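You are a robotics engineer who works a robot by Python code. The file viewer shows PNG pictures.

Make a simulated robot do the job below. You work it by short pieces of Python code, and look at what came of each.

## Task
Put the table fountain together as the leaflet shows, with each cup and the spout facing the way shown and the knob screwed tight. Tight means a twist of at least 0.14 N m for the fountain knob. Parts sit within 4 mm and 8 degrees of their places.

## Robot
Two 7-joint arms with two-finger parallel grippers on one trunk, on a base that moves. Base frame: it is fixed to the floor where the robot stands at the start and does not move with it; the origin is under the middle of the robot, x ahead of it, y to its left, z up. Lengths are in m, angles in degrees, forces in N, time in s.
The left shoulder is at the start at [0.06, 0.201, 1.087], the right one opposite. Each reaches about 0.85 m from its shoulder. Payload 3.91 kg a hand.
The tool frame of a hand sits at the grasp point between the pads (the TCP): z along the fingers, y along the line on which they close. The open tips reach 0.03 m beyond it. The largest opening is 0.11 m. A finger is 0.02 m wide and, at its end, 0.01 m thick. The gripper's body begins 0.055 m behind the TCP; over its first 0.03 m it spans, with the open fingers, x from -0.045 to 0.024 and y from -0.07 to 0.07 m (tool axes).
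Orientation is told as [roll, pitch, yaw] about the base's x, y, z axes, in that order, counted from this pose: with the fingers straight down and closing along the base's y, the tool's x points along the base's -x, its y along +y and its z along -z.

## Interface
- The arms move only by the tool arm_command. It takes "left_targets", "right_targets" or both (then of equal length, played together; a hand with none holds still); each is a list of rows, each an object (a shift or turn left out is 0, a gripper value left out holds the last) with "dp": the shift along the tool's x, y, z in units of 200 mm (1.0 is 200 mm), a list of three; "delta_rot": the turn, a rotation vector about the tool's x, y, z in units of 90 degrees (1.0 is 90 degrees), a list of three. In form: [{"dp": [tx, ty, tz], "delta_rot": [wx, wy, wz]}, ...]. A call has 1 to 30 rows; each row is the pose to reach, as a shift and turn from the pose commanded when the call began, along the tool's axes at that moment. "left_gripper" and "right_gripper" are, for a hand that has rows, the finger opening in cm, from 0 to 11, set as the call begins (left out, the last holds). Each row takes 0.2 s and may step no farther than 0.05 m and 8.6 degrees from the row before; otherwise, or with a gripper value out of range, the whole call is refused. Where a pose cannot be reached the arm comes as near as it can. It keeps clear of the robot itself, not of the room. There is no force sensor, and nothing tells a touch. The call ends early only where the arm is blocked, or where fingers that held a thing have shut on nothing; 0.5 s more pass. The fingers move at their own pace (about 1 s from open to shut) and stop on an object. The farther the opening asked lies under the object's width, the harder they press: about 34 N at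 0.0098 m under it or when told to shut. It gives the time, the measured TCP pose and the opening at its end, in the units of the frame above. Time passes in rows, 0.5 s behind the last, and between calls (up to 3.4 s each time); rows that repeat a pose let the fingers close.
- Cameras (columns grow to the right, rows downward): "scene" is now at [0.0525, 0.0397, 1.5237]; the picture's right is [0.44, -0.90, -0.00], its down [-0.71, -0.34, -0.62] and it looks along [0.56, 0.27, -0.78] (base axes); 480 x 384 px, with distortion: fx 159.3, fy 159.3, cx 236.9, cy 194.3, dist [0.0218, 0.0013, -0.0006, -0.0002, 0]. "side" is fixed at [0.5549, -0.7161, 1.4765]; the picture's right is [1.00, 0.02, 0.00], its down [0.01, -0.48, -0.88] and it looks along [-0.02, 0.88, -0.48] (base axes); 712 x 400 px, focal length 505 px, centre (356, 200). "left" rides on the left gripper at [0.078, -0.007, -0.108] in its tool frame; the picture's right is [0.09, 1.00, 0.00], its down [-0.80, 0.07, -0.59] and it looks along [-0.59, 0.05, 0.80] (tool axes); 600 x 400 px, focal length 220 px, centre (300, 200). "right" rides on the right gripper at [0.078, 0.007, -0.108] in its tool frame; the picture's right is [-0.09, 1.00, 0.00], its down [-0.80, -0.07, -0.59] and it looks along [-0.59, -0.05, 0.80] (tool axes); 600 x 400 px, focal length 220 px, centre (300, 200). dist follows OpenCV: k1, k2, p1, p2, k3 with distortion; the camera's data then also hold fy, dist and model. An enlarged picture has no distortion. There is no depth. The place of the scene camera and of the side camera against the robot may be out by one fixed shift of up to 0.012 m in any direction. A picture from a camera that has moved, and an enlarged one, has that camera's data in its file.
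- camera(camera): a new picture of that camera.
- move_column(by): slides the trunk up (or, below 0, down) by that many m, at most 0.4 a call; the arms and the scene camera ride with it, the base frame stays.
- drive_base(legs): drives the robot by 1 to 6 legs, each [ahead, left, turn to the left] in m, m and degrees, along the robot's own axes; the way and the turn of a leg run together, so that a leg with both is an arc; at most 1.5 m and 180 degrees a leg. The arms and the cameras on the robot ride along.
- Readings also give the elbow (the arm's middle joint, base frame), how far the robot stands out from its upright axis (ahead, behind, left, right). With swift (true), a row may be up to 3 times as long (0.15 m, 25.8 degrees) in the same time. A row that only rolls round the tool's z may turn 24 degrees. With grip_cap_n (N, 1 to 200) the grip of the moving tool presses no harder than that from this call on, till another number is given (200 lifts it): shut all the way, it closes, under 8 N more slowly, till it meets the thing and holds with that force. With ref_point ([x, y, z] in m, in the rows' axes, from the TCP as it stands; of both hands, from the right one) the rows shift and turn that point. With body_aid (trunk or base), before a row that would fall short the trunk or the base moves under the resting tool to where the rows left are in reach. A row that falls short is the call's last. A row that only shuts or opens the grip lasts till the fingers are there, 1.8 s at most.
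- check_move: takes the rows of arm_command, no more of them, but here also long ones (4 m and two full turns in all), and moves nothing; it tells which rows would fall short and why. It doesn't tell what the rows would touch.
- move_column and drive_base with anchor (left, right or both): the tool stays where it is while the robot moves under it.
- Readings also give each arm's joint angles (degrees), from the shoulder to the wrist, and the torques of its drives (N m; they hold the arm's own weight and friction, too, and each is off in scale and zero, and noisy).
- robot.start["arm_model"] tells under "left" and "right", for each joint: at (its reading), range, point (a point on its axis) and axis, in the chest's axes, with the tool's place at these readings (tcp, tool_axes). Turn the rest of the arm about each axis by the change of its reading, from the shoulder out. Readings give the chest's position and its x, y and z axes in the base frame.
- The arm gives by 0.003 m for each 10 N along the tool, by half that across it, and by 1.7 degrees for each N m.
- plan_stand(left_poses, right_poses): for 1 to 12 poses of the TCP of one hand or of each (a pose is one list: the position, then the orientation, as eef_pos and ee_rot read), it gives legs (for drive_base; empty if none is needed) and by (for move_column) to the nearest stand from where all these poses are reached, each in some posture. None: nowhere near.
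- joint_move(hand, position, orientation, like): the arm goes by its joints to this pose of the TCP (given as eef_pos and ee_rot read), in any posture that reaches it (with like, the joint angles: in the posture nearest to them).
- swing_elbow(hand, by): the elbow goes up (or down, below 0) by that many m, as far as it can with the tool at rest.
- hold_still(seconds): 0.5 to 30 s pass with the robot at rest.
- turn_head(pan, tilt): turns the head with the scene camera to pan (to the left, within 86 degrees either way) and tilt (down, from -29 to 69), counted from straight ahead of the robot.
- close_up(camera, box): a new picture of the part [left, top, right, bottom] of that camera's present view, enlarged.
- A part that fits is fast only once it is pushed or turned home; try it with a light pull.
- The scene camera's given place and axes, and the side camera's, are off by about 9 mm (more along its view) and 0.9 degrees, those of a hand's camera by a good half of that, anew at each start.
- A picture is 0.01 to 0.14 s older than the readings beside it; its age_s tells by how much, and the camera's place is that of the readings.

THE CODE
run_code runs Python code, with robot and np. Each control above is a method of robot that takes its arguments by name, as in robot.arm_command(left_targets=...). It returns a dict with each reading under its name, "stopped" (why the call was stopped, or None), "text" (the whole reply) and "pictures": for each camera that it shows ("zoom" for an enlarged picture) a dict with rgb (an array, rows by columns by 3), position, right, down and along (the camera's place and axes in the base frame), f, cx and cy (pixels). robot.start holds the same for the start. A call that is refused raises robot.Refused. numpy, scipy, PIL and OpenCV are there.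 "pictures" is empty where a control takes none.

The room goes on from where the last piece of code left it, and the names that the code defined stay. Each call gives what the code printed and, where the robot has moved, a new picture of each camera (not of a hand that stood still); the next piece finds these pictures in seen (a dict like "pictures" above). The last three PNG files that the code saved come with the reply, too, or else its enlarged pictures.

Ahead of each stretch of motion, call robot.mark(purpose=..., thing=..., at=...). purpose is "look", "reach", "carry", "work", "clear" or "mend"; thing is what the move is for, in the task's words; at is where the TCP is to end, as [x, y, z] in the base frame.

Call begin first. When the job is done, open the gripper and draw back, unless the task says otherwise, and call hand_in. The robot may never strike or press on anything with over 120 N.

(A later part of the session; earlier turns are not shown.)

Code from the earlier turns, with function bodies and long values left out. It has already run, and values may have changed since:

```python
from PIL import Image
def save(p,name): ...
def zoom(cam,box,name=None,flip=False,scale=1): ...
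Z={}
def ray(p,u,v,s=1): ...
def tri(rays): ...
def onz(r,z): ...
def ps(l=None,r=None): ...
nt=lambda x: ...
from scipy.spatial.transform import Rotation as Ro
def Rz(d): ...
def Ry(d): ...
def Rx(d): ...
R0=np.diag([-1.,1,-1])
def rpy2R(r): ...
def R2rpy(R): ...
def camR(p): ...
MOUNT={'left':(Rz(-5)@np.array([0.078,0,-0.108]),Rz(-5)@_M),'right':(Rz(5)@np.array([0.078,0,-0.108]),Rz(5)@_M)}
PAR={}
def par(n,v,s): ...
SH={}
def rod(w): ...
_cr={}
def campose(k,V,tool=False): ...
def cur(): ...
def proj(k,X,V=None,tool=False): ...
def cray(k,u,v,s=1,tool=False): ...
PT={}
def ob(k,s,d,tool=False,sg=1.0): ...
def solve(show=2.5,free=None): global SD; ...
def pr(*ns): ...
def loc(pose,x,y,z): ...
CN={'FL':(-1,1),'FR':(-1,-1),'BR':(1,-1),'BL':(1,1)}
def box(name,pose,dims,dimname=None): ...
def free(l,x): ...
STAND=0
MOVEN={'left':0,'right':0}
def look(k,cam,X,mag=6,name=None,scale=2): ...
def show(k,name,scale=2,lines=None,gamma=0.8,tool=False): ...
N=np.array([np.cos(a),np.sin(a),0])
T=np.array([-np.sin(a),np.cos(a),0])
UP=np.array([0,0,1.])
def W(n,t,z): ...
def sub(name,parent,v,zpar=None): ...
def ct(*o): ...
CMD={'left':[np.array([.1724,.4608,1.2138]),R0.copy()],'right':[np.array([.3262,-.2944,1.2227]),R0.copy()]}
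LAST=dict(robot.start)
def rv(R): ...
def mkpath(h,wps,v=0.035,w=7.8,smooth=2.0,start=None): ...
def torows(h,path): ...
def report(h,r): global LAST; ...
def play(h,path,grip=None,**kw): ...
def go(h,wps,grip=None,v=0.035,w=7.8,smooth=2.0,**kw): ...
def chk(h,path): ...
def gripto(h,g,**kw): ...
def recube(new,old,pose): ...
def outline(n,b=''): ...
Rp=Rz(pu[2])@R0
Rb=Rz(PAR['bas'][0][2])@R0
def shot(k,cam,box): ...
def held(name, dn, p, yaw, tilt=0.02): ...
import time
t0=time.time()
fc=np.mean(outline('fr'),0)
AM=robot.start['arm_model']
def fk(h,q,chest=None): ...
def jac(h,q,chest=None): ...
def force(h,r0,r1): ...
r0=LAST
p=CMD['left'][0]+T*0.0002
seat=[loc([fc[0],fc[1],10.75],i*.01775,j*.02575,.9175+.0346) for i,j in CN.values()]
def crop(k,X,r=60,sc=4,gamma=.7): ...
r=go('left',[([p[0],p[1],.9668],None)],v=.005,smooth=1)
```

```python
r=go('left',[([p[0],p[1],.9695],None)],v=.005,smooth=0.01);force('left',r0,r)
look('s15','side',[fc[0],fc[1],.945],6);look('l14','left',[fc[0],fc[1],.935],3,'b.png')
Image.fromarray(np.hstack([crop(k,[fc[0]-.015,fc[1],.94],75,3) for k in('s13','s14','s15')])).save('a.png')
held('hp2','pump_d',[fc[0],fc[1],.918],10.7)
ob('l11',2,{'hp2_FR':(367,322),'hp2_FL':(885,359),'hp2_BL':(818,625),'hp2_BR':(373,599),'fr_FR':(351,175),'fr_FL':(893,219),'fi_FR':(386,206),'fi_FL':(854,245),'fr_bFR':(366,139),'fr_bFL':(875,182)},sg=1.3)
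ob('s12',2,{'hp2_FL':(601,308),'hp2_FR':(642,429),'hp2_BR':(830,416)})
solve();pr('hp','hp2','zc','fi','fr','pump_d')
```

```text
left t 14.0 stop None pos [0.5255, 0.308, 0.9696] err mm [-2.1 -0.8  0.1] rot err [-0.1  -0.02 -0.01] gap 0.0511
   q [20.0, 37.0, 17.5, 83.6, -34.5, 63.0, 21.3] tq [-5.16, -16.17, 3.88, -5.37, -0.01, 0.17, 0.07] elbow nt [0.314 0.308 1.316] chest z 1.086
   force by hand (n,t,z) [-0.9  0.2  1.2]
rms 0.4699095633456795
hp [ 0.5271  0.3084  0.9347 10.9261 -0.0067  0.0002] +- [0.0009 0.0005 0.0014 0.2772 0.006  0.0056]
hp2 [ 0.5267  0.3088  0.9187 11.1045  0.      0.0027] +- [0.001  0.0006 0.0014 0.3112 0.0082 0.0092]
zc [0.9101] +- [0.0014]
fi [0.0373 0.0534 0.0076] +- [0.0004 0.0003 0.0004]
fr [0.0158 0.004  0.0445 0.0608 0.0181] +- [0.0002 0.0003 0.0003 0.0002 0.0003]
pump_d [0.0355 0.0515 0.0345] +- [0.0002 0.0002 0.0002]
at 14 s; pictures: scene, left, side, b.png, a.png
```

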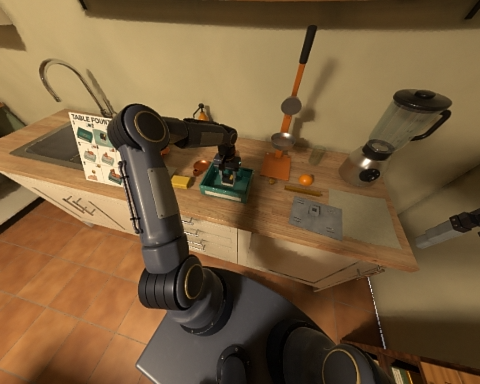

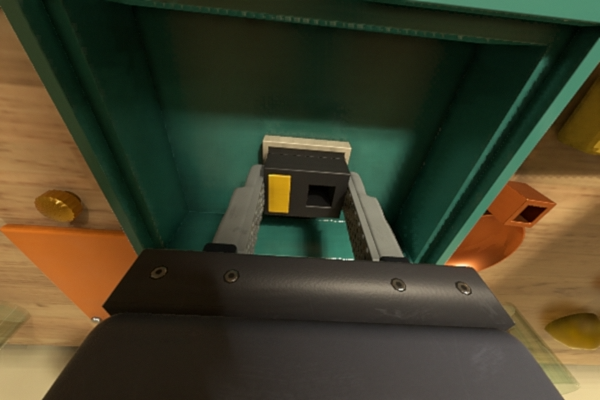

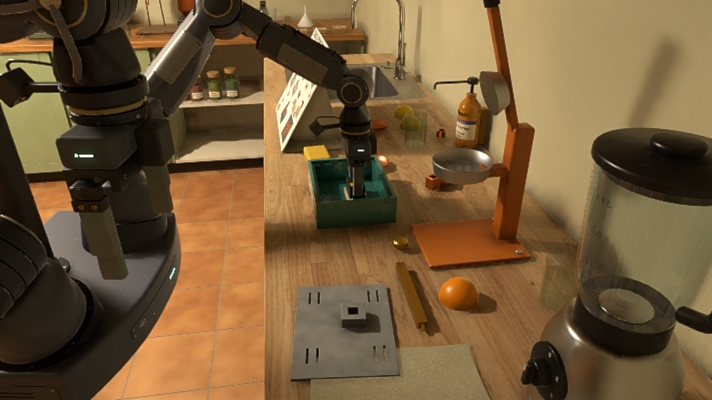

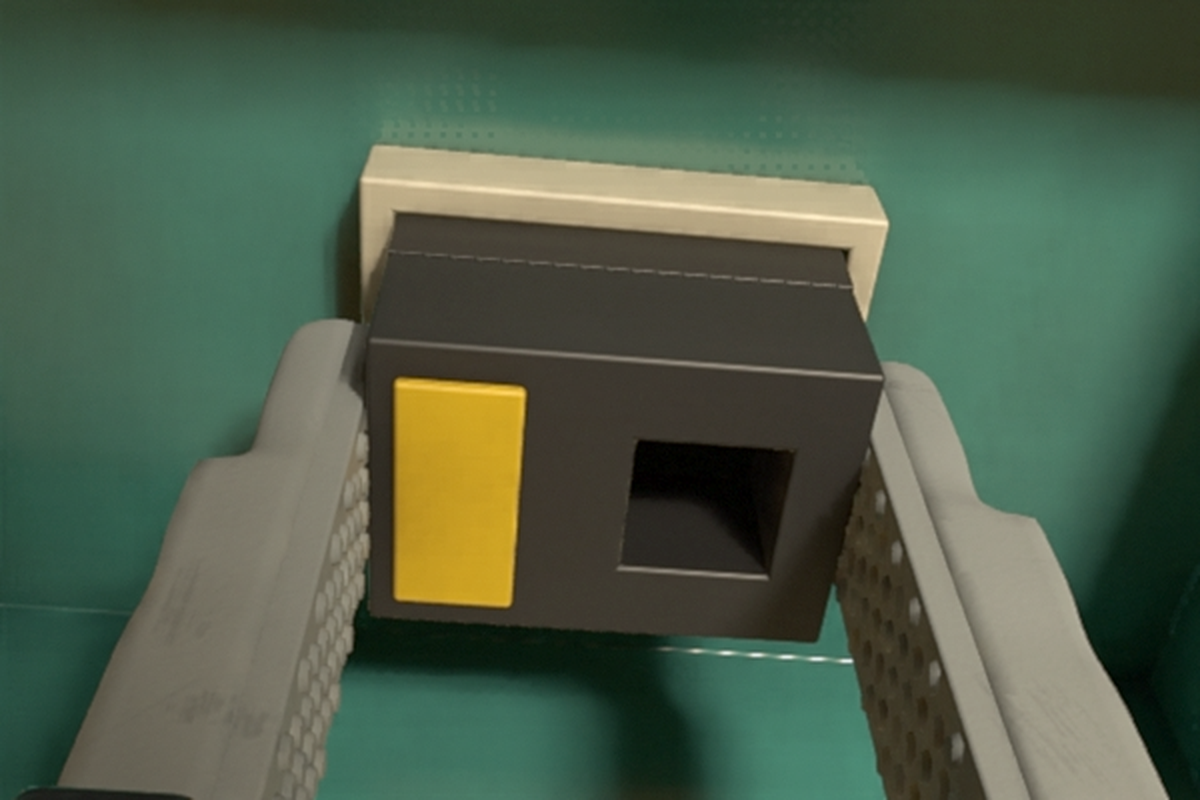

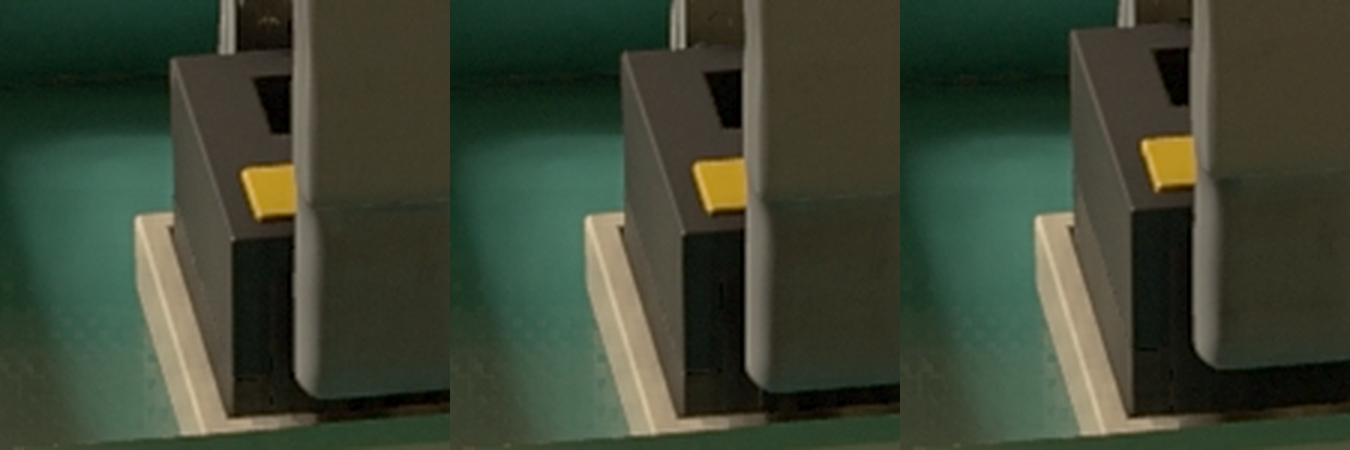

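```python
r=go('left',[([p[0]+.0003,p[1]-.0002,.952],None)],v=.005,smooth=1);force('left',r0,r)
look('s16','side',[fc[0],fc[1],.945],6);look('l15','left',[fc[0],fc[1],.935],3,'b.png')
Image.fromarray(np.hstack([crop(k,[fc[0]-.015,fc[1],.94],75,4) for k in('s13','s16')])).save('a.png')
```

```text
left t 15.2 stop None pos [0.5271, 0.3076, 0.964] err mm [-0.8 -1.  12. ] rot err [0.2  0.04 0.09] gap 0.0511
   q [20.9, 38.2, 18.7, 83.3, -36.0, 63.0, 22.2] tq [-2.66, -2.39, 0.89, 0.18, 0.4, -1.53, 0.12] elbow nt [0.317 0.313 1.312] chest z 1.0879
   force by hand (n,t,z) [  5.8  -4.6 -30.4]
at 15 s; pictures: scene, left, side, b.png, a.png
```

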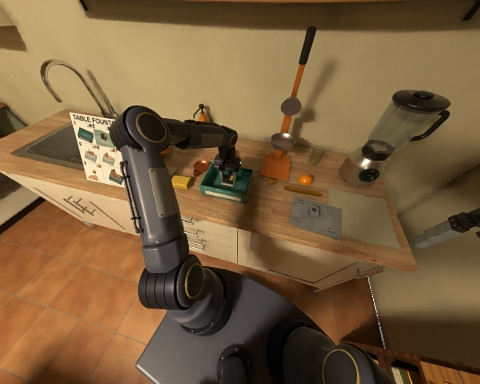

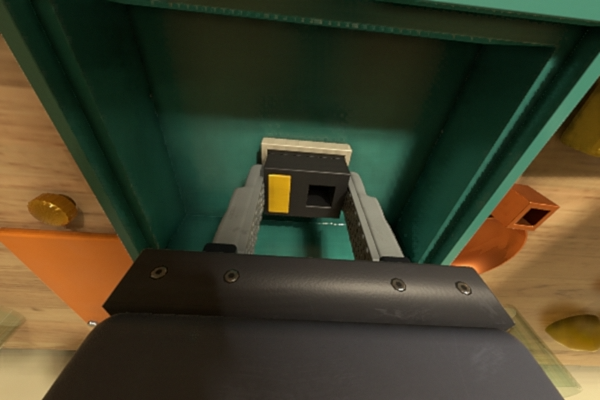

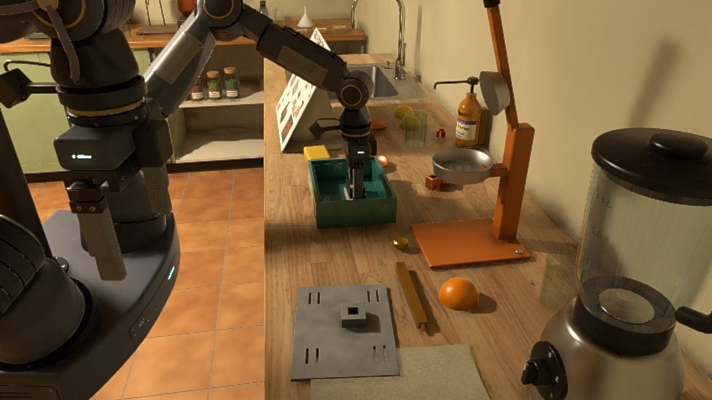

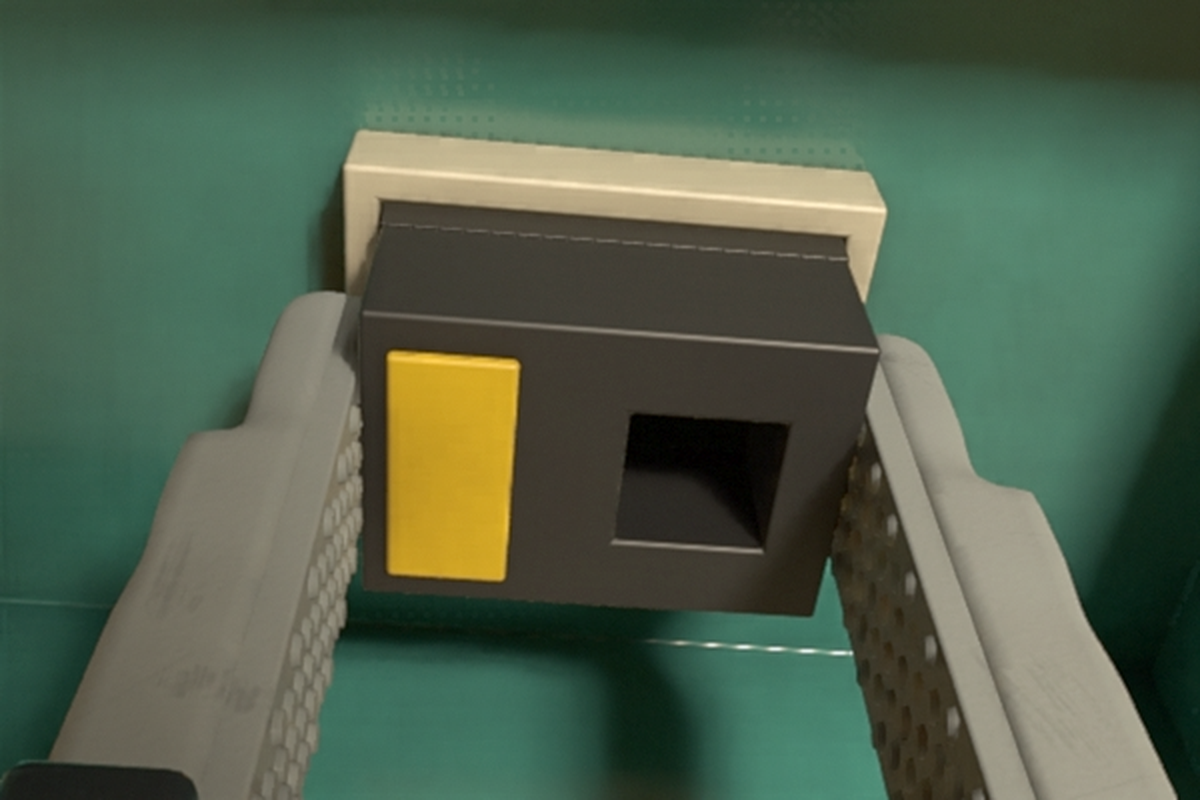

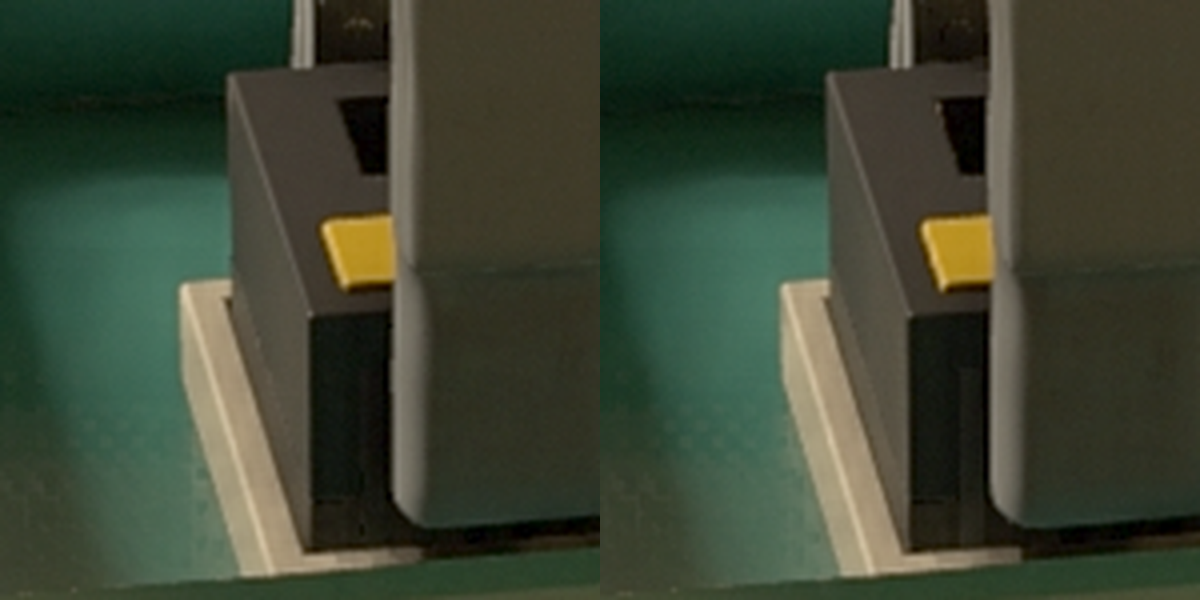

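```python
def chestat(n,t,hd,z=1.087): return W(n,t,z),Rz(10.68+hd)
def ik(h,q,p,R,chest=None,it=40):
    q=np.array(q,float);rg=np.array(AM[h]['range'])
    for _ in range(it):
        tcp,Rt,pts,axs=fk(h,q,chest);e=np.r_[p-tcp,Ro.from_matrix(R@Rt.T).as_rotvec()]
        if np.abs(e).max()<1e-4:break
        J=np.vstack([np.cross(axs,tcp-pts).T,axs.T]);d=np.degrees(J.T@np.linalg.solve(J@J.T+1e-4*np.eye(6),e))
        q=np.clip(q+d*min(1,10/np.abs(d).max()),rg[:,0],rg[:,1])
    return q,np.linalg.norm(e[:3])+.1*np.linalg.norm(e[3:])
def HR(yaw,tilt=0): # yaw against the counter; tilt>0: camera on top
    return Rz(10.68+yaw)@Ry(tilt)@R0
def seg(a,b,n): return np.linspace(a,b,n)
def grid(x,y,z): return np.array(np.meshgrid(x,y,z)).reshape(3,-1).T
def handpts(gap):
    f=grid([-.01,.01],[-gap/2-.01,-gap/2,gap/2,gap/2+.01],[.03,.02,.01]);f2=grid([-.011,.011],[-gap/2-.018,gap/2+.018],[.004,-.02,-.05])
    b=grid([-.024,0,.024],np.linspace(-.066,.066,9),[-.055,-.075,-.1]);b2=grid([-.045],np.linspace(-.03,.03,4),[-.065,-.09,-.115])
    return np.vstack([f,f2,b,b2])
def body(h,q,chest,gap=.05):
    tcp,Rt,pts,axs=fk(h,q,chest);S,E,Wr=pts[1],pts[3],pts[5]
    parts={'upper':(seg(S,E,10),.058),'elbow':(seg(E-.02*axs[3],E+.02*axs[3],3),.056),'fore':(seg(E,Wr,12),.046),'wrist':(seg(Wr,tcp-.11*Rt[:,2],5),.04),
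     'cam':(np.array([MOUNT[h][0]+[.008,0,-.01]])@Rt.T+tcp,.024),'hand':(handpts(gap)@Rt.T+tcp,0)}
    return parts
def dcyl(P_,n,t,r,z0,z1):
    a=np.hypot(P_[:,0]-n,P_[:,1]-t)-r;b=np.maximum(z0-P_[:,2],P_[:,2]-z1);return np.where((a>0)&(b>0),np.hypot(a,b),np.maximum(a,b))
def dseg(P_,a,b,r):
    a=np.array(a);b=np.array(b);s=np.clip((P_-a)@(b-a)/((b-a)@(b-a)),0,1);return np.linalg.norm(P_-a-s[:,None]*(b-a),axis=1)-r
def dsheet(P_,a,b,t0,t1):
    d=dseg(P_[:,[0,2]],a,b,0);e=np.maximum(0,np.maximum(t0-P_[:,1],P_[:,1]-t1));return np.hypot(d,e)-.003
def dbox(P_,lo,hi):
    d=np.maximum(np.array(lo)-P_,P_-np.array(hi));return np.linalg.norm(np.maximum(d,0),axis=1)+np.minimum(d.max(1),0)
OB={'leaflet':lambda P_:np.minimum(dsheet(P_,[.415,.915],[.565,1.174],.504,.895),dsheet(P_,[.58,.91],[.52,1.09],.6,.8)),
'glass':lambda P_:dcyl(P_,.796,.503,.034,.91,1.001),'bottle':lambda P_:np.minimum(dcyl(P_,.937,.47,.034,.91,1.05),dcyl(P_,.936,.468,.016,.91,1.112)),
'nozzle':lambda P_:dseg(P_,[.833,.471,1.09],[.935,.468,1.1],.01),'lemon':lambda P_:np.minimum(dcyl(P_,.815,.641,.035,.91,.945),dcyl(P_,.82,.742,.035,.91,.945)),
'press':lambda P_:np.minimum.reduce([dcyl(P_,.736,-.009,.052,1.065,1.097),dcyl(P_,.736,-.009,.01,1.04,1.07),dseg(P_,[.785,-.009,1.22],[.785,-.009,1.221],.045),dseg(P_,[.82,-.009,1.15],[.725,-.009,1.47],.015),dbox(P_,[.81,-.03,.91],[.86,.01,1.16]),dbox(P_,[.665,-.085,.91],[.87,.064,.922])]),
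'orange':lambda P_:dseg(P_,[.6935,-.166,.912],[.6935,-.166,.913],.036),'blender':lambda P_:np.minimum(dcyl(P_,.791,-.41,.115,.91,1.04),dcyl(P_,.791,-.41,.08,.91,1.29)),
'wall':lambda P_:.984-P_[:,0],'basin':lambda P_:dbox(P_,[.475,.092,.91],[.644,.311,.971])}
MNT=np.array([N,T,UP])
def clear(h,q,chest,gap=.05,lim=.04):
    out={}
    for k,(P_,r_) in body(h,q,chest,gap).items():
        P_=P_@MNT.T
        for o,f in OB.items():
            d=f(P_).min()-r_
            if d<lim: out[k+'/'+o]=round(float(d),3)
    return out
def sim(h,q,wps,chest,gap=.05,lim=.04,names=None,quiet=False):
    st=fk(h,q,chest)[:2];st=[st[0],Ro.from_matrix(st[1]).as_matrix()]
    for i,wp in enumerate(wps):
        cl={};em=0
        for p_,R_ in mkpath(h,[wp],smooth=0.01,start=st):
            q,e=ik(h,q,p_,R_,chest);em=max(em,e)
            for k,d in clear(h,q,chest,gap,lim).items(): cl[k]=min(cl.get(k,9),d)
        st=[p_,R_]
        if not quiet: print(names[i] if names else i,q.round(0).astype(int),'FAIL %.3f'%em if em>.002 else '','elb',nt(fk(h,q,chest)[2][3]).round(2),cl)
    return q
ch0=(np.array([0,0,1.087]),np.eye(3))
q=sim('left',robot.start['left_joint angles'],[([.3554,.465,1.0],Rp),([.309,.507,.957],Rp),(W(.43,.385,1.04),Rp),([fc[0],fc[1],1.04],Rb),([fc[0],fc[1],.981],Rb)],ch0)
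def tipat(x,R,d=.03): return np.array(x)-d*R[:,2]
AX=W(.5748,.2158,0)
for stand in [(0.0,0.0,-10.68),(.08,.12,0),(.07,.15,25),(.06,.2,45)]:
    ch=chestat(*stand);print(stand)
    R1=HR(89.3,-35);R2=HR(-90,55);R3=HR(-96.4,38);R4=HR(-90,38)
    wp=[(tipat(W(.612,-.19,1.0),R1),R1),(tipat(W(.612,-.19,.918),R1),R1),(tipat(W(.56,-.15,1.12),R1),R1),(tipat(W(.5,0,1.15),HR(0,0)),HR(0,0)),(tipat(AX+1.12*UP,R2),R2),(tipat(AX+1.05*UP,R2),R2),
      (tipat(W(.54,.05,1.1),R3),R3),(tipat(W(.506,-.19,.924),R3),R3),(tipat(W(.5,-.1,1.12),R3),R3),(tipat(AX+1.135*UP,R4),R4),(tipat(AX+.975*UP,R4),R4)]
    sim('right',robot.start['right_joint angles'],wp,ch,.04)
```

```text
0 [ 45  13  12 101 -23  56   1]  elb [0.18 0.34 1.38] {}
1 [ 53  15   8 104 -22  48  -9]  elb [0.18 0.35 1.37] {'hand/leaflet': 0.03}
2 [ 44   9  13 100 -22  63   0]  elb [0.16 0.33 1.39] {}
3 [ 19  33  21  78 -33  73  20]  elb [0.29 0.31 1.33] {'hand/basin': 0.039}
4 [ 21  37  20  82 -35  65  22]  elb [0.31 0.31 1.32] {'hand/basin': -0.02}
(0.0, 0.0, -10.68)
0 [  7  64  31  41 -13  83 -88]  elb [ 0.3  -0.35  1.22] {}
1 [ 10  69  30  45 -14  75 -92]  elb [ 0.31 -0.36  1.18] {'hand/orange': 0.019}
2 [  4  49  34  51  -9  86 -78]  elb [ 0.25 -0.35  1.29] {'hand/orange': 0.035}
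3 [-39  51   6  45 -19  98  32]  elb [ 0.24 -0.16  1.34] {}
4 [-31  71  19  33  17  65 111]  elb [ 0.31 -0.14  1.25] {}
5 [-28  73  20  41  18  57 104]  elb [ 0.32 -0.15  1.23] {}
6 [-24  48  10  64  10  63 112]  elb [ 0.25 -0.23  1.33] {}
7 [10 47 11 83 12 54 76]  elb [ 0.24 -0.37  1.29] {}
8 [ -7  33  12  76  12  69 100]  elb [ 0.19 -0.32  1.36] {}
9 [-43  89  11   2   6 100 124] FAIL 0.145 elb [ 0.3  -0.04  1.17] {}
10 [-34  81  12  32   7  63 114] FAIL 0.039 elb [ 0.32 -0.1   1.2 ] {'hand/basin': -0.002}
(0.08, 0.12, 0)
0 [  30   39   14   68    6   79 -109]  elb [ 0.32 -0.27  1.3 ] {}
1 [  32   45   13   71    5   70 -114]  elb [ 0.34 -0.28  1.27] {'hand/orange': 0.019}
2 [  27   22   17   75    9   87 -101]  elb [ 0.25 -0.24  1.36] {'hand/orange': 0.035}
3 [-15  17  14  86 -22  87  32]  elb [ 0.24 -0.17  1.4 ] {}
4 [-11  35  12  85  33  52  92]  elb [ 0.33 -0.14  1.36] {}
5 [-7 41 14 90 36 44 82]  elb [ 0.36 -0.14  1.34] {}
6 [-7 18  2 97 19 60 95]  elb [ 0.24 -0.18  1.39] {}
7 [27 30 -8 97 24 63 48]  elb [ 0.29 -0.25  1.34] {}
8 [10  9 -3 95 19 77 78]  elb [ 0.19 -0.2   1.4 ] {}
9 [-22  36   8  75  12  62 113]  elb [ 0.32 -0.11  1.37] {}
10 [-15  47  10  88  15  40 100]  elb [ 0.38 -0.1   1.33] {'hand/basin': -0.002}
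(0.07, 0.15, 25)
0 [  46   27  -21   73   27   87 -135]  elb [ 0.39 -0.15  1.33] {}
1 [  49   35  -20   76   30   78 -141]  elb [ 0.42 -0.16  1.3 ] {'hand/orange': 0.019}
2 [  39    8  -21   80   22   95 -125]  elb [ 0.3  -0.12  1.39] {'hand/orange': 0.035}
3 [ 26  -8  21 100 -17  86  21]  elb [ 0.21 -0.11  1.41] {}
4 [ 28  12  21 103  37  53  83]  elb [ 0.33 -0.11  1.39] {}
5 [ 31  19  20 109  41  46  72]  elb [ 0.36 -0.11  1.37] {}
6 [ 39  -4  10 108  23  66  82]  elb [ 0.24 -0.11  1.41] {}
7 [ 65  22 -11  97  27  72  32]  elb [ 0.35 -0.18  1.34] {}
8 [53 -6 -4 99 23 88 60]  elb [ 0.23 -0.1   1.41] {}
9 [ 24  12  28  95   9  59 112]  elb [ 0.33 -0.11  1.39] {}
10 [ 29  26  26 108   9  34  99]  elb [ 0.4  -0.11  1.35] {'hand/basin': -0.002}
(0.06, 0.2, 45)
0 [  69   40  -53   57   52  109 -156]  elb [ 0.5  -0.04  1.26] {}
1 [  70   47  -51   61   55  101 -161]  elb [ 0.51 -0.05  1.23] {'hand/orange': 0.019}
2 [  59   21  -59   66   41  115 -153]  elb [ 0.43 -0.    1.35] {'hand/orange': 0.035}
3 [ 48 -23  -2 103 -14  85  -5]  elb [0.19 0.03 1.41] {}
4 [ 52  -4   2 109  44  73  65]  elb [0.3  0.02 1.41] {}
5 [ 54   4   1 114  47  66  53]  elb [0.35 0.02 1.4 ] {}
6 [ 64 -10 -10 106  28  82  59]  elb [0.27 0.04 1.42] {}
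7 [ 89  32 -26  80  37  90  15]  elb [ 0.43 -0.09  1.29] {}
8 [ 78   2 -26  87  28 103  36]  elb [0.33 0.01 1.4 ] {}
9 [ 53  -8  14 103  26  71  86]  elb [0.28 0.02 1.41] {}
10 [ 55   8  11 117  32  46  65]  elb [0.37 0.01 1.39] {'hand/basin': -0.002}
at 15 s; pictures: none, as the robot has not moved
```

```python
def part(n): return np.r_[PAR[n][0][:2],0.91],PAR[n][0][2]-10.68
def gp(c,R,back,h): # tip centre 'back' beyond the hub's middle along the fingers' heading, h over the part's foot
    d=R[:,2].copy();d[2]=0;d=d/np.linalg.norm(d) if np.linalg.norm(d)>1e-6 else d
    return tipat(c+d*back+h*UP,R)
q0=[29,26,26,108,9,34,99]
for (n_,ts,hd,z) in [(.07,.43,60,1.14),(.078,.43,75,1.14),(.098,.43,90,1.14),(.098,.38,90,1.14)]:
    t_=ts-.06*np.sin(np.radians(hd))+.2*np.cos(np.radians(hd));ch=chestat(n_,t_,hd,z);print('stand',n_,t_,hd)
    cL,yL=part('cupL');cM,yM=part('cupM');cS,yS=part('cupS');cP,yP=part('spout')
    q,e=ik('right',[hd-10,10,0,90,0,80,0],W(.55,.36,1.15),HR(0),ch)
    RL=HR(yL,36);RM=HR(yM,25);RS=HR(yS);RP=HR(yP-90)
    wp=[(gp(cL,RL,.008,.08),RL),(gp(cL,RL,.008,.0125),RL),(gp(cL,RL,.008,.2),RL),(gp(AX,HR(-90,36),.008,1.135),HR(-90,36)),(gp(AX,HR(-90,36),.008,1.0),HR(-90,36)),(gp(AX,HR(-90,36),.008,1.15),HR(-90,36)),
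     (W(.68,.42,1.13),HR(0,15)),(gp(cM,RM,.006,.17),RM),(gp(cM,RM,.006,.012),RM),(gp(cM,RM,.006,.17),RM),(W(.66,.42,1.13),HR(-30,15)),(W(.6,.3,1.16),HR(-110,25)),(gp(AX,HR(-180,25),.006,1.135),HR(-180,25)),(gp(AX,HR(-180,25),.006,1.03),HR(-180,25)),(gp(AX,HR(-180,25),.006,1.15),HR(-180,25)),
     (W(.66,.24,1.18),HR(-70)),(gp(cS,RS,0,.1),RS),(gp(cS,RS,0,.012),RS),(gp(cS,RS,0,.2),RS),(gp(AX,HR(90),0,1.135),HR(90)),(gp(AX,HR(90),0,1.06),HR(90)),(gp(AX,HR(90),0,1.15),HR(90)),
     (W(.7,.42,1.16),HR(-10)),(W(.82,.56,1.14),HR(-90)),(gp(cP,RP,0,.12),RP),(gp(cP,RP,0,.005),RP)]
    sim('right',q,wp,ch,.045,names='L+ L L++ AX+ AX AX+ via M+ M M+ via via AX+ AX AX+ via S+ S S+ AX+ AX AX+ via via P+ P'.split())
```

```text
stand 0.07 0.47803847577293374 60
L+ [58 23 -9 92 -5 83  2]  elb [0.49 0.38 1.39] {}
L [60 32 -9 92 -5 74  1]  elb [0.53 0.38 1.36] {'hand/basin': 0.008}
L++ [ 55  12  -8  86  -6 101   3]  elb [0.44 0.38 1.43] {'hand/basin': 0.032}
AX+ [ 87  12 -32  82  33 103  28]  elb [0.43 0.34 1.43] {}
AX [ 88  24 -30  90  39  86  17]  elb [0.48 0.31 1.38] {'hand/basin': 0.023}
AX+ [ 87  11 -33  80  33 105  29]  elb [0.43 0.34 1.43] {}
via [50 12 -6 81 -9 86  6]  elb [0.44 0.39 1.43] {}
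M+ [ 30  33   4  64 -11  98  22]  elb [0.51 0.48 1.37] {}
M [ 34  46   2  71 -13  78  20]  elb [0.56 0.5  1.31] {}
M+ [ 30  33   4  64 -11  98  22]  elb [0.51 0.48 1.37] {}
via [50  8 -9 87 -1 81 31]  elb [0.42 0.38 1.44] {}
via [ 68  -8 -26 100  23  74  68]  elb [0.33 0.38 1.47] {}
AX+ [ 85 -18 -20 112  22  49 123]  elb [0.28 0.41 1.48] {}
AX [ 77  -6 -29 122  41  33 101]  elb [0.34 0.38 1.47] {}
AX+ [ 83 -20 -21 110  19  52 126]  elb [0.27 0.42 1.48] {}
via [ 65   2 -20  81  -1  77  45]  elb [0.38 0.37 1.45] {}
S+ [ 75  27  -8  68   1  66 -47]  elb [0.5  0.34 1.37] {}
S [ 76  35  -8  71   2  55 -48]  elb [0.53 0.33 1.34] {}
S+ [ 74  22  -9  58   0  81 -47]  elb [0.48 0.35 1.39] {}
AX+ [  85   -8  -11   96    1   71 -126]  elb [0.34 0.39 1.47] {}
AX [  85   -2  -12  104    2   58 -127]  elb [0.36 0.38 1.46] {}
AX+ [  84   -8  -11   94    0   74 -126]  elb [0.33 0.39 1.47] {}
via [ 71   5  20  85 -15  75  20]  elb [0.4  0.37 1.45] {}
via [ 45  34  13  46 -24  88 114]  elb [0.53 0.43 1.36] {}
P+ [ 45  56   9  18 -23  93 127]  elb [0.59 0.47 1.25] {'upper/leaflet': 0.013, 'elbow/leaflet': 0.027, 'fore/leaflet': 0.037, 'cam/wall': 0.031, 'hand/bottle': 0.027, 'hand/nozzle': 0.036, 'hand/wall': 0.023}
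P [ 48  61   9  29 -23  77 130]  elb [0.6  0.47 1.22] {'upper/leaflet': -0.005, 'elbow/leaflet': 0.006, 'fore/leaflet': 0.02, 'cam/wall': 0.031, 'hand/bottle': 0.007, 'hand/nozzle': 0.026, 'hand/wall': 0.023, 'wrist/nozzle': 0.039, 'wrist/bottle': 0.025, 'hand/glass': 0.023, 'hand/lemon': 0.037}
stand 0.078 0.42380825944316003 75
L+ [ 73  20 -10  96  -1  81  -3]  elb [0.5  0.41 1.4 ] {}
L [ 75  29 -10  96   0  72  -4]  elb [0.54 0.41 1.36] {'hand/basin': 0.008}
L++ [ 72   8 -10  89  -3  99  -2]  elb [0.44 0.4  1.44] {'hand/basin': 0.032}
AX+ [104  14 -35  84  37 106  22]  elb [0.46 0.36 1.42] {}
AX [104  27 -33  92  43  89  12]  elb [0.51 0.33 1.37] {'hand/basin': 0.023}
AX+ [105  13 -36  82  37 108  23]  elb [0.46 0.36 1.42] {}
via [66  8 -7 84 -4 84  2]  elb [0.44 0.41 1.44] {}
M+ [45 27  4 68 -8 96 21]  elb [0.51 0.48 1.39] {}
M [ 49  40   3  74 -10  76  19]  elb [0.56 0.5  1.33] {}
M+ [45 27  4 68 -8 96 21]  elb [0.51 0.48 1.39] {}
via [ 67   4 -11  90   3  80  26]  elb [0.42 0.4  1.45] {}
via [ 86  -8 -29 102  29  77  61]  elb [0.36 0.41 1.47] {}
AX+ [102 -17 -25 114  30  53 114]  elb [0.31 0.44 1.48] {}
AX [ 95  -4 -32 124  51  38  90]  elb [0.38 0.41 1.47] {}
AX+ [100 -19 -26 112  28  55 116]  elb [0.3  0.44 1.48] {}
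via [ 82   0 -24  84   6  77  38]  elb [0.4  0.4  1.46] {}
S+ [ 90  25 -13  71  10  65 -53]  elb [0.52 0.37 1.38] {}
S [ 90  33 -11  74  11  53 -55]  elb [0.55 0.36 1.34] {}
S+ [ 90  19 -13  62   8  79 -52]  elb [0.49 0.37 1.4 ] {}
AX+ [ 100   -8  -17   98    7   71 -133]  elb [0.36 0.42 1.47] {}
AX [  99   -2  -17  107   10   58 -135]  elb [0.39 0.4  1.46] {}
AX+ [ 100   -9  -17   97    7   74 -133]  elb [0.36 0.42 1.47] {}
via [91  0 19 88 -7 73 14]  elb [0.4  0.4  1.46] {}
via [ 65  28  18  52 -21  85 114]  elb [0.54 0.43 1.37] {}
P+ [ 63  47  13  29 -21  87 130]  elb [0.59 0.46 1.28] {'upper/leaflet': 0.036, 'cam/wall': 0.031, 'hand/bottle': 0.027, 'hand/nozzle': 0.036, 'hand/wall': 0.023}
P [ 65  54  13  37 -21  73 131]  elb [0.61 0.46 1.24] {'upper/leaflet': 0.012, 'cam/wall': 0.031, 'hand/bottle': 0.007, 'hand/nozzle': 0.026, 'hand/wall': 0.023, 'wrist/nozzle': 0.039, 'elbow/leaflet': 0.029, 'wrist/bottle': 0.025, 'hand/glass': 0.023, 'hand/lemon': 0.037}
stand 0.098 0.37 90
L+ [ 89  19 -12  98   3  80  -8]  elb [0.51 0.43 1.4 ] {}
L [ 89  28 -11  98   5  71  -9]  elb [0.55 0.43 1.37] {'hand/basin': 0.008}
L++ [ 88   6 -12  92   1  98  -7]  elb [0.45 0.43 1.44] {'hand/basin': 0.032}
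AX+ [122  18 -38  85  40 109  16]  elb [0.49 0.37 1.41] {}
AX [120  30 -34  94  46  92   7]  elb [0.54 0.34 1.36] {'hand/basin': 0.023}
AX+ [122  17 -38  84  40 111  17]  elb [0.49 0.38 1.41] {}
via [ 82   5 -10  87   1  83  -3]  elb [0.44 0.43 1.45] {}
M+ [61 22  4 71 -4 94 19]  elb [0.51 0.49 1.4 ] {}
M [63 36  3 77 -5 73 17]  elb [0.56 0.52 1.34] {}
M+ [61 22  4 71 -4 94 19]  elb [0.51 0.49 1.4 ] {}
via [ 83   1 -13  93   9  80  21]  elb [0.42 0.43 1.45] {}
via [103  -6 -33 104  34  81  54]  elb [0.38 0.44 1.47] {}
AX+ [116 -14 -31 115  37  56 106]  elb [0.34 0.47 1.47] {}
AX [112  -1 -36 125  59  44  82]  elb [0.41 0.43 1.46] {}
AX+ [115 -16 -33 113  34  58 109]  elb [0.33 0.47 1.47] {}
via [ 98   1 -29  86  13  77  32]  elb [0.42 0.43 1.46] {}
S+ [105  25 -16  74  18  64 -59]  elb [0.53 0.39 1.38] {}
S [105  33 -14  77  20  53 -61]  elb [0.56 0.38 1.34] {}
S+ [106  19 -17  65  16  79 -58]  elb [0.51 0.4  1.4 ] {}
AX+ [ 117   -6  -21  100   13   72 -141]  elb [0.39 0.44 1.47] {}
AX [ 116    0  -20  108   17   59 -143]  elb [0.42 0.43 1.46] {}
AX+ [ 117   -7  -21   98   13   75 -140]  elb [0.38 0.45 1.47] {}
via [109  -2  16  90   1  72   7]  elb [0.4  0.43 1.46] {}
via [ 84  24  19  56 -15  83 112]  elb [0.53 0.44 1.38] {}
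P+ [ 81  42  14  36 -16  83 129]  elb [0.59 0.47 1.3 ] {'cam/wall': 0.031, 'hand/bottle': 0.027, 'hand/nozzle': 0.036, 'hand/wall': 0.023}
P [ 82  49  14  43 -16  69 130]  elb [0.61 0.47 1.26] {'cam/wall': 0.031, 'hand/bottle': 0.007, 'hand/nozzle': 0.026, 'hand/wall': 0.023, 'upper/leaflet': 0.017, 'wrist/nozzle': 0.039, 'wrist/bottle': 0.025, 'hand/glass': 0.023, 'hand/lemon': 0.037}
stand 0.098 0.32 90
L+ [85 18 -7 99  4 79  0]  elb [0.51 0.39 1.41] {}
L [86 27 -6 99  5 70 -1]  elb [0.55 0.39 1.37] {'hand/basin': 0.008}
L++ [84  5 -7 92  3 98  2]  elb [0.44 0.38 1.45] {'hand/basin': 0.032}
AX+ [116  10 -35  94  38 103  22]  elb [0.46 0.35 1.44] {}
AX [116  24 -31 103  45  86  10]  elb [0.52 0.32 1.39] {'hand/basin': 0.023}
AX+ [116   9 -35  93  38 105  23]  elb [0.46 0.36 1.44] {}
via [80  6 -4 86  0 83  6]  elb [0.45 0.39 1.44] {}
M+ [58 27  9 63 -6 97 26]  elb [0.53 0.46 1.38] {}
M [61 40  7 70 -7 77 23]  elb [0.57 0.49 1.32] {}
M+ [58 27  9 63 -6 97 26]  elb [0.53 0.46 1.38] {}
via [81  1 -7 93  7 79 30]  elb [0.42 0.38 1.46] {}
via [100 -12 -25 109  32  75  64]  elb [0.35 0.39 1.47] {}
AX+ [120 -22 -20 121  33  53 115]  elb [0.31 0.44 1.47] {}
AX [111  -9 -27 132  54  36  92]  elb [0.37 0.4  1.47] {}
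AX+ [119 -23 -21 119  31  55 118]  elb [0.3  0.44 1.47] {}
via [ 97  -4 -20  91   8  75  42]  elb [0.39 0.38 1.46] {}
S+ [101  21 -11  79  13  61 -51]  elb [0.52 0.36 1.39] {}
S [101  30 -10  82  15  50 -53]  elb [0.56 0.35 1.36] {}
S+ [102  15 -12  70  11  77 -50]  elb [0.49 0.36 1.42] {}
AX+ [ 109  -12  -18  105    9   71 -130]  elb [0.35 0.4  1.47] {}
AX [ 108   -6  -18  114   12   56 -132]  elb [0.38 0.39 1.47] {}
AX+ [ 109  -13  -19  103    8   73 -129]  elb [0.34 0.41 1.47] {}
via [108  -2  25  90  -2  72  17]  elb [0.41 0.38 1.46] {}
via [ 79  28  24  51 -21  86 119]  elb [0.55 0.41 1.37] {}
P+ [ 76  46  19  29 -22  88 134]  elb [0.6  0.44 1.28] {'cam/wall': 0.031, 'hand/bottle': 0.027, 'hand/nozzle': 0.036, 'hand/wall': 0.023}
P [ 78  53  19  36 -23  73 136]  elb [0.62 0.44 1.24] {'cam/wall': 0.031, 'hand/bottle': 0.007, 'hand/nozzle': 0.026, 'hand/wall': 0.023, 'wrist/nozzle': 0.039, 'upper/leaflet': 0.032, 'wrist/bottle': 0.025, 'hand/glass': 0.023, 'hand/lemon': 0.037}
at 15 s; pictures: none, as the robot has not moved
```

```python
robot.mark(purpose='clear',thing='pump',at=[.27,.40,1.2])
p=CMD['left'][0].copy()
r=go('left',[([p[0],p[1],.9645],None)],v=.02,smooth=0.01)
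path=[(np.array([p[0],p[1],.9645]),Rb)]*2+mkpath('left',[([p[0],p[1],1.04],None,.02),([.27,.40,1.2],None)])
r=play('left',path,7.5)
look('s17','side',[fc[0],fc[1],.945],6,'a.png');look('h7','scene',[fc[0],fc[1],.945],6,'b.png',2.5)
def leg(frm,to):
    # frm,to: (x,y,heading) -> arc leg in the robot's axes
    d=Rz(-frm[2])@np.array([to[0]-frm[0],to[1]-frm[1],0]);th=np.radians(to[2]-frm[2])
    A=np.eye(2) if abs(th)<1e-6 else np.array([[np.sin(th),-(1-np.cos(th))],[1-np.cos(th),np.sin(th)]])/th
    return [float(x) for x in np.linalg.solve(A,d[:2])]+[float(to[2]-frm[2])]
s1=W(.07,.13,0);lg=leg((0,0,0),(s1[0],s1[1],25.7));print(s1,lg)
robot.mark(purpose='reach',thing='riser',at=W(.612,-.207,.943).tolist())
r=robot.drive_base(legs=[lg]);print(r['text']);LAST=r;STAND=1;MOVEN['left']+=1;MOVEN['right']+=1
```

```text
left t 15.8 stop None pos [0.5276, 0.3075, 0.9641] err mm [-0.3 -1.1 -0.4] rot err [0.26 0.25 0.19] gap 0.0511
   q [20.8, 37.8, 18.6, 83.5, -35.7, 63.1, 22.2] tq [-4.75, -14.37, 3.83, -4.37, 0.25, -0.56, 0.0] elbow nt [0.319 0.311 1.311] chest z 1.0871
left t 20.7 stop None pos [0.2687, 0.3995, 1.1999] err mm [-1.3 -0.5 -0.1] rot err [0.18 0.14 0.09] gap 0.0751
   q [36.8, -15.4, 11.8, 97.4, -15.0, 89.0, -15.2] tq [-1.16, -4.83, 2.57, -6.52, -0.03, -0.03, 0.12] elbow nt [0.037 0.258 1.41 ] chest z 1.0862
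[0.0447 0.1407 0.    ] [0.07550356981039709, 0.12832936103242798, 25.7]
clock: 22.8
left_eef_pos: [0.1135, 0.6174, 1.1996]
left_ee_rot: [0.1, -0.1, 36.5]
left_finger_gap: 0.0751
left_joint angles: [36.8, -15.4, 11.9, 97.4, -15.0, 89.0, -15.2]
left_joint torques: [-0.94, -5.07, 2.39, -6.48, 0.0, 0.11, 0.07]
left_elbow: [-0.0786, 0.3693, 1.4114]
right_eef_pos: [0.4677, 0.0183, 1.2218]
right_ee_rot: [0.1, 0.2, 25.9]
right_finger_gap: 0.1102
right_joint angles: [13.8, -7.8, 17.3, 94.3, -17.8, 94.2, 2.1]
right_joint torques: [-0.9, -7.35, 1.92, -4.99, -0.01, 0.02, 0.02]
right_elbow: [0.1906, -0.1276, 1.4054]
trunk travel left (down, up): [-0.53, 0.06]
robot x, y, heading: [0.0452, 0.1408, 25.9]
stands out: [0.372, 0.287, 0.459, 0.365]
chest position: [0.0458, 0.1411, 1.0861]
chest axes: [[0.8997, 0.4365, -0.0007], [-0.4365, 0.8997, -0.0002], [0.0005, 0.0005, 1.0]]
head pan, tilt: [25.8, 51.6]
at 23 s; pictures: scene, right, left, side, a.png, b.png
```

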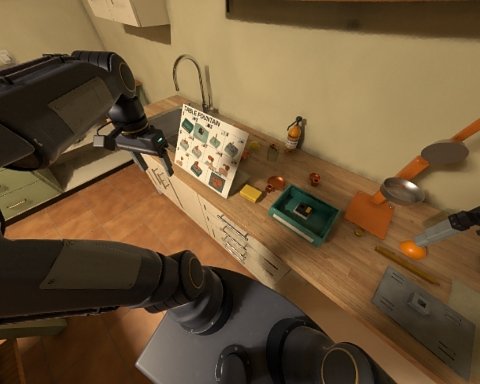

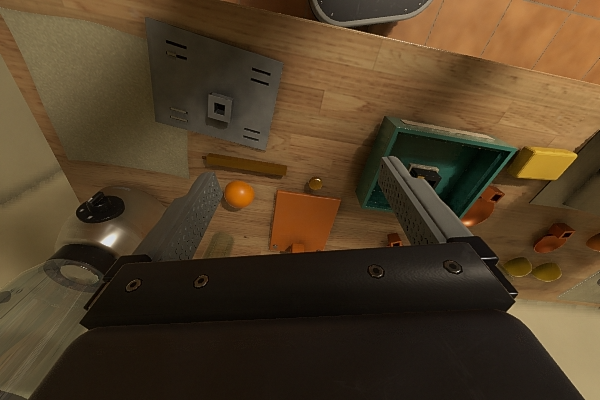

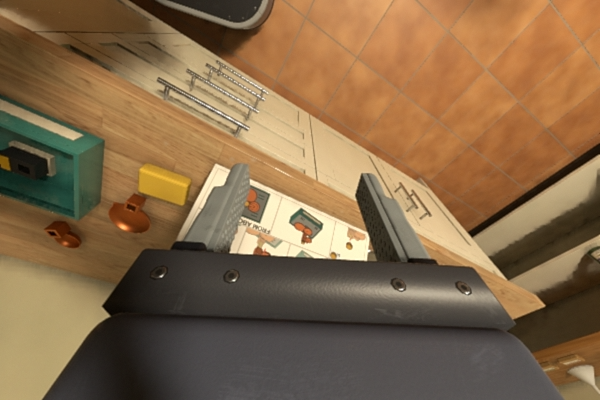

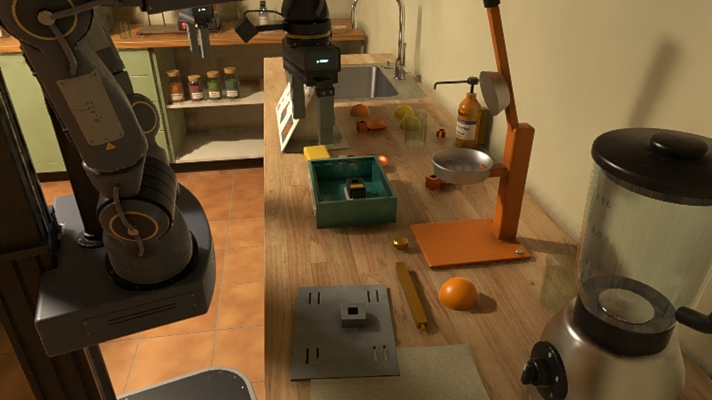

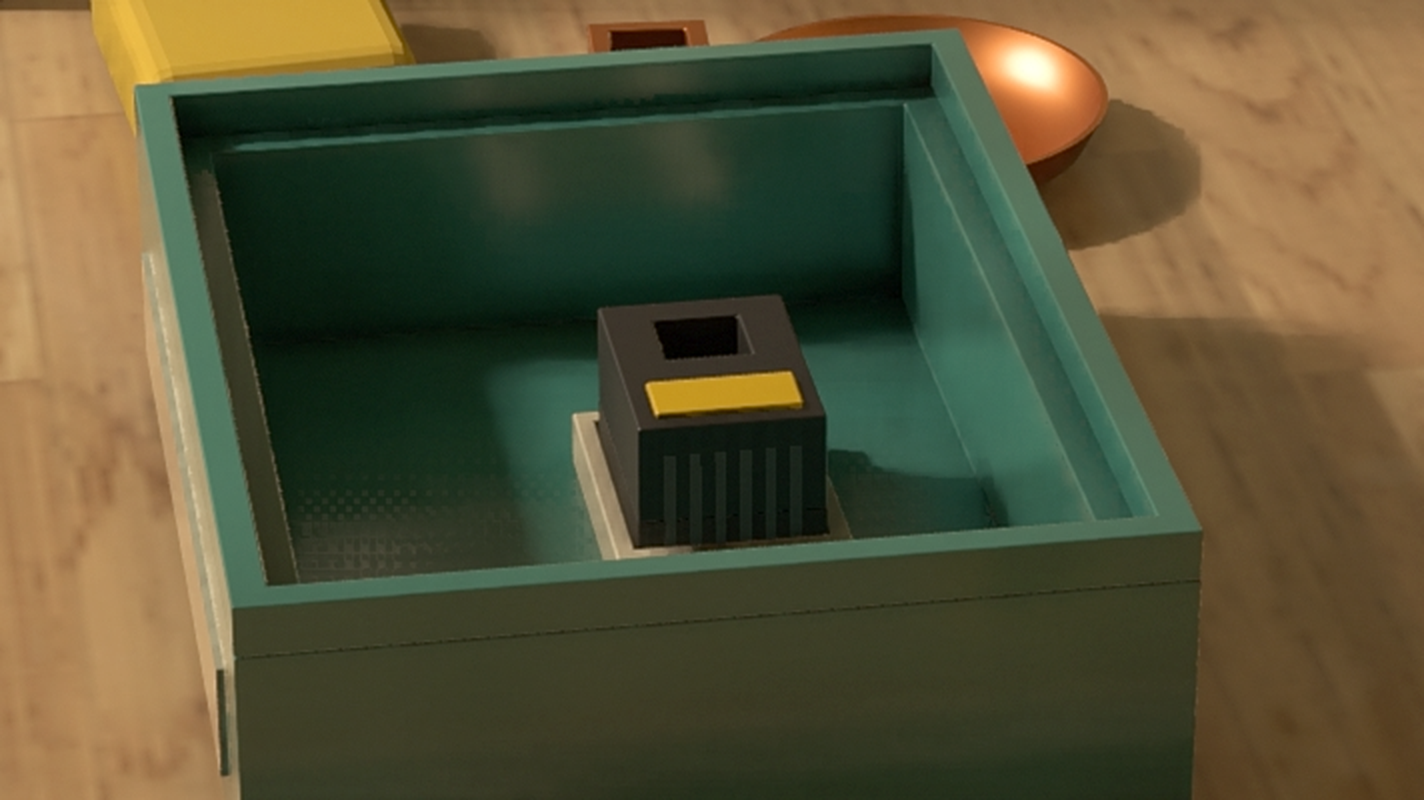

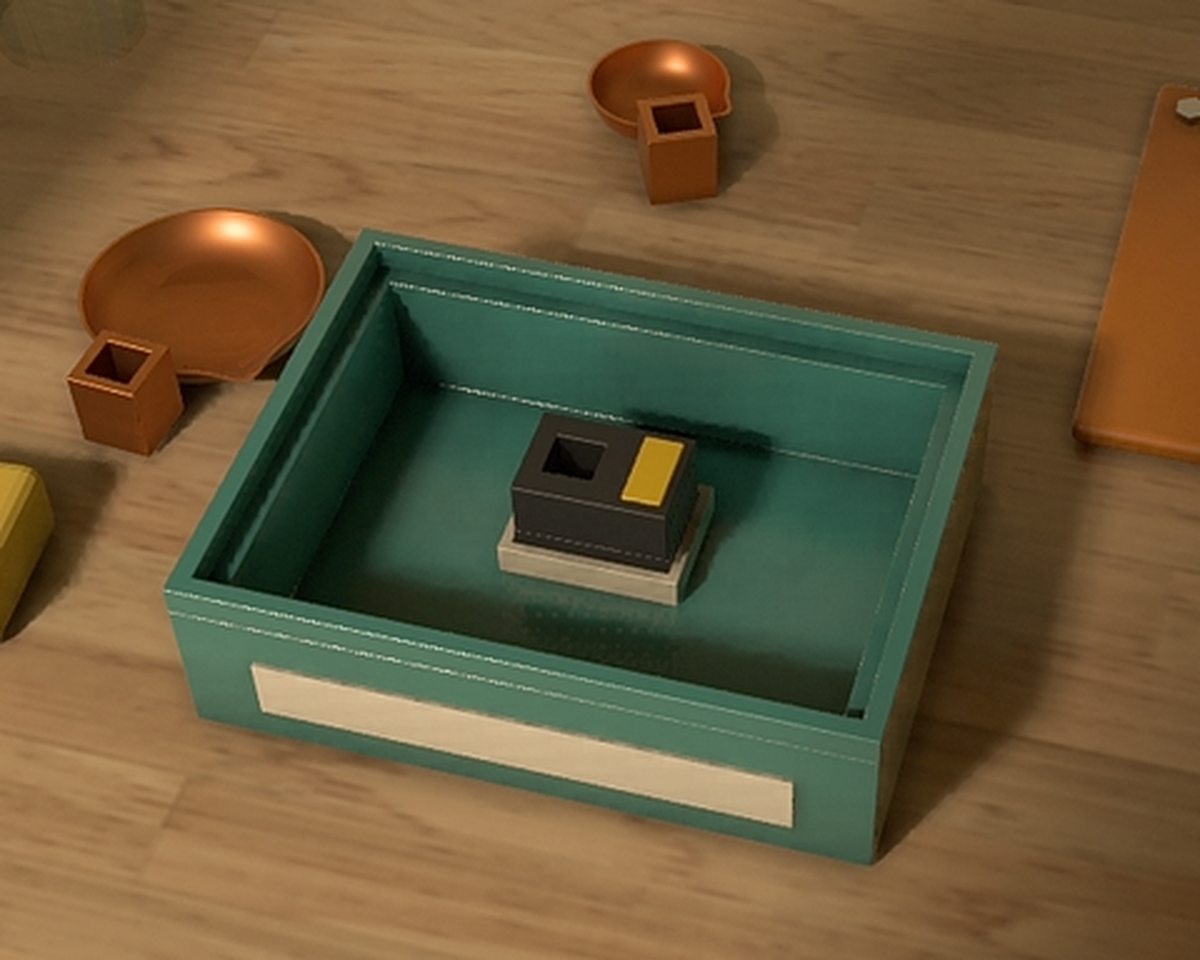

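```python
Rm=Rz(25.88);tm=np.array([.0455,.1410,0])
for h in CMD:
    CMD[h]=[Rm@CMD[h][0]+tm,Rm@CMD[h][1]];report(h,LAST)
for c,(i,j) in CN.items():
    PT['sh_'+c]=lambda V,i=i,j=j:loc([V['hp2'][0],V['hp2'][1],V['hp2'][3]],V['ph'][0]+i*V['ph'][2]/2,V['ph'][1]+j*V['ph'][3]/2,V['hp2'][2]+V['pump_d'][2])
ob('s17',2,{'hp2_FL':(597,309),'hp2_FR':(638,430),'hp2_BR':(826,416),'hp2_BL':(778,295),'sh_FL':(654,320),'sh_BL':(741,314),'sh_BR':(755,353),'sh_FR':(666,359)})
ob('h7',2.5,{'hp2_FL':(510,488),'hp2_FR':(665,515),'hp2_BR':(697,434),'sh_FL':(540,473),'sh_BL':(555,435),'sh_BR':(605,442),'sh_FR':(592,481),'bas_FL':(163,591),'bas_FR':(882,737),'bas_BR':(998,343),'bas_BL':(363,228)})
shot('h8','scene',[152,105,272,201]);show('h8','a.png',3,gamma=1)
shot('r4','right',[140,30,400,203]);show('r4','b.png',2.5,[outline(n) for n in('cov','ris','boss','bas')])
shot('s18','side',[0,150,444,400]);show('s18','c.png',2)
```

```text
left t 22.8 stop None pos [0.1135, 0.6174, 1.1996] err mm [-0.3 -1.3 -0.4] rot err [ 0.14 -0.02 -0.09] gap 0.0751
   q [36.8, -15.4, 11.9, 97.4, -15.0, 89.0, -15.2] tq [-0.94, -5.07, 2.39, -6.48, 0.0, 0.11, 0.07] elbow nt [-0.009  0.377  1.411] chest z 1.0861
right t 22.8 stop None pos [0.4677, 0.0183, 1.2218] err mm [ 0.2 -0.2 -0.9] rot err [0.   0.22 0.02] gap 0.1102
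   q [13.8, -7.8, 17.3, 94.3, -17.8, 94.2, 2.1] tq [-0.9, -7.35, 1.92, -4.99, -0.01, 0.02, 0.02] elbow nt [ 0.164 -0.161  1.405] chest z 1.0861
at 23 s; pictures: a.png, b.png, c.png
```

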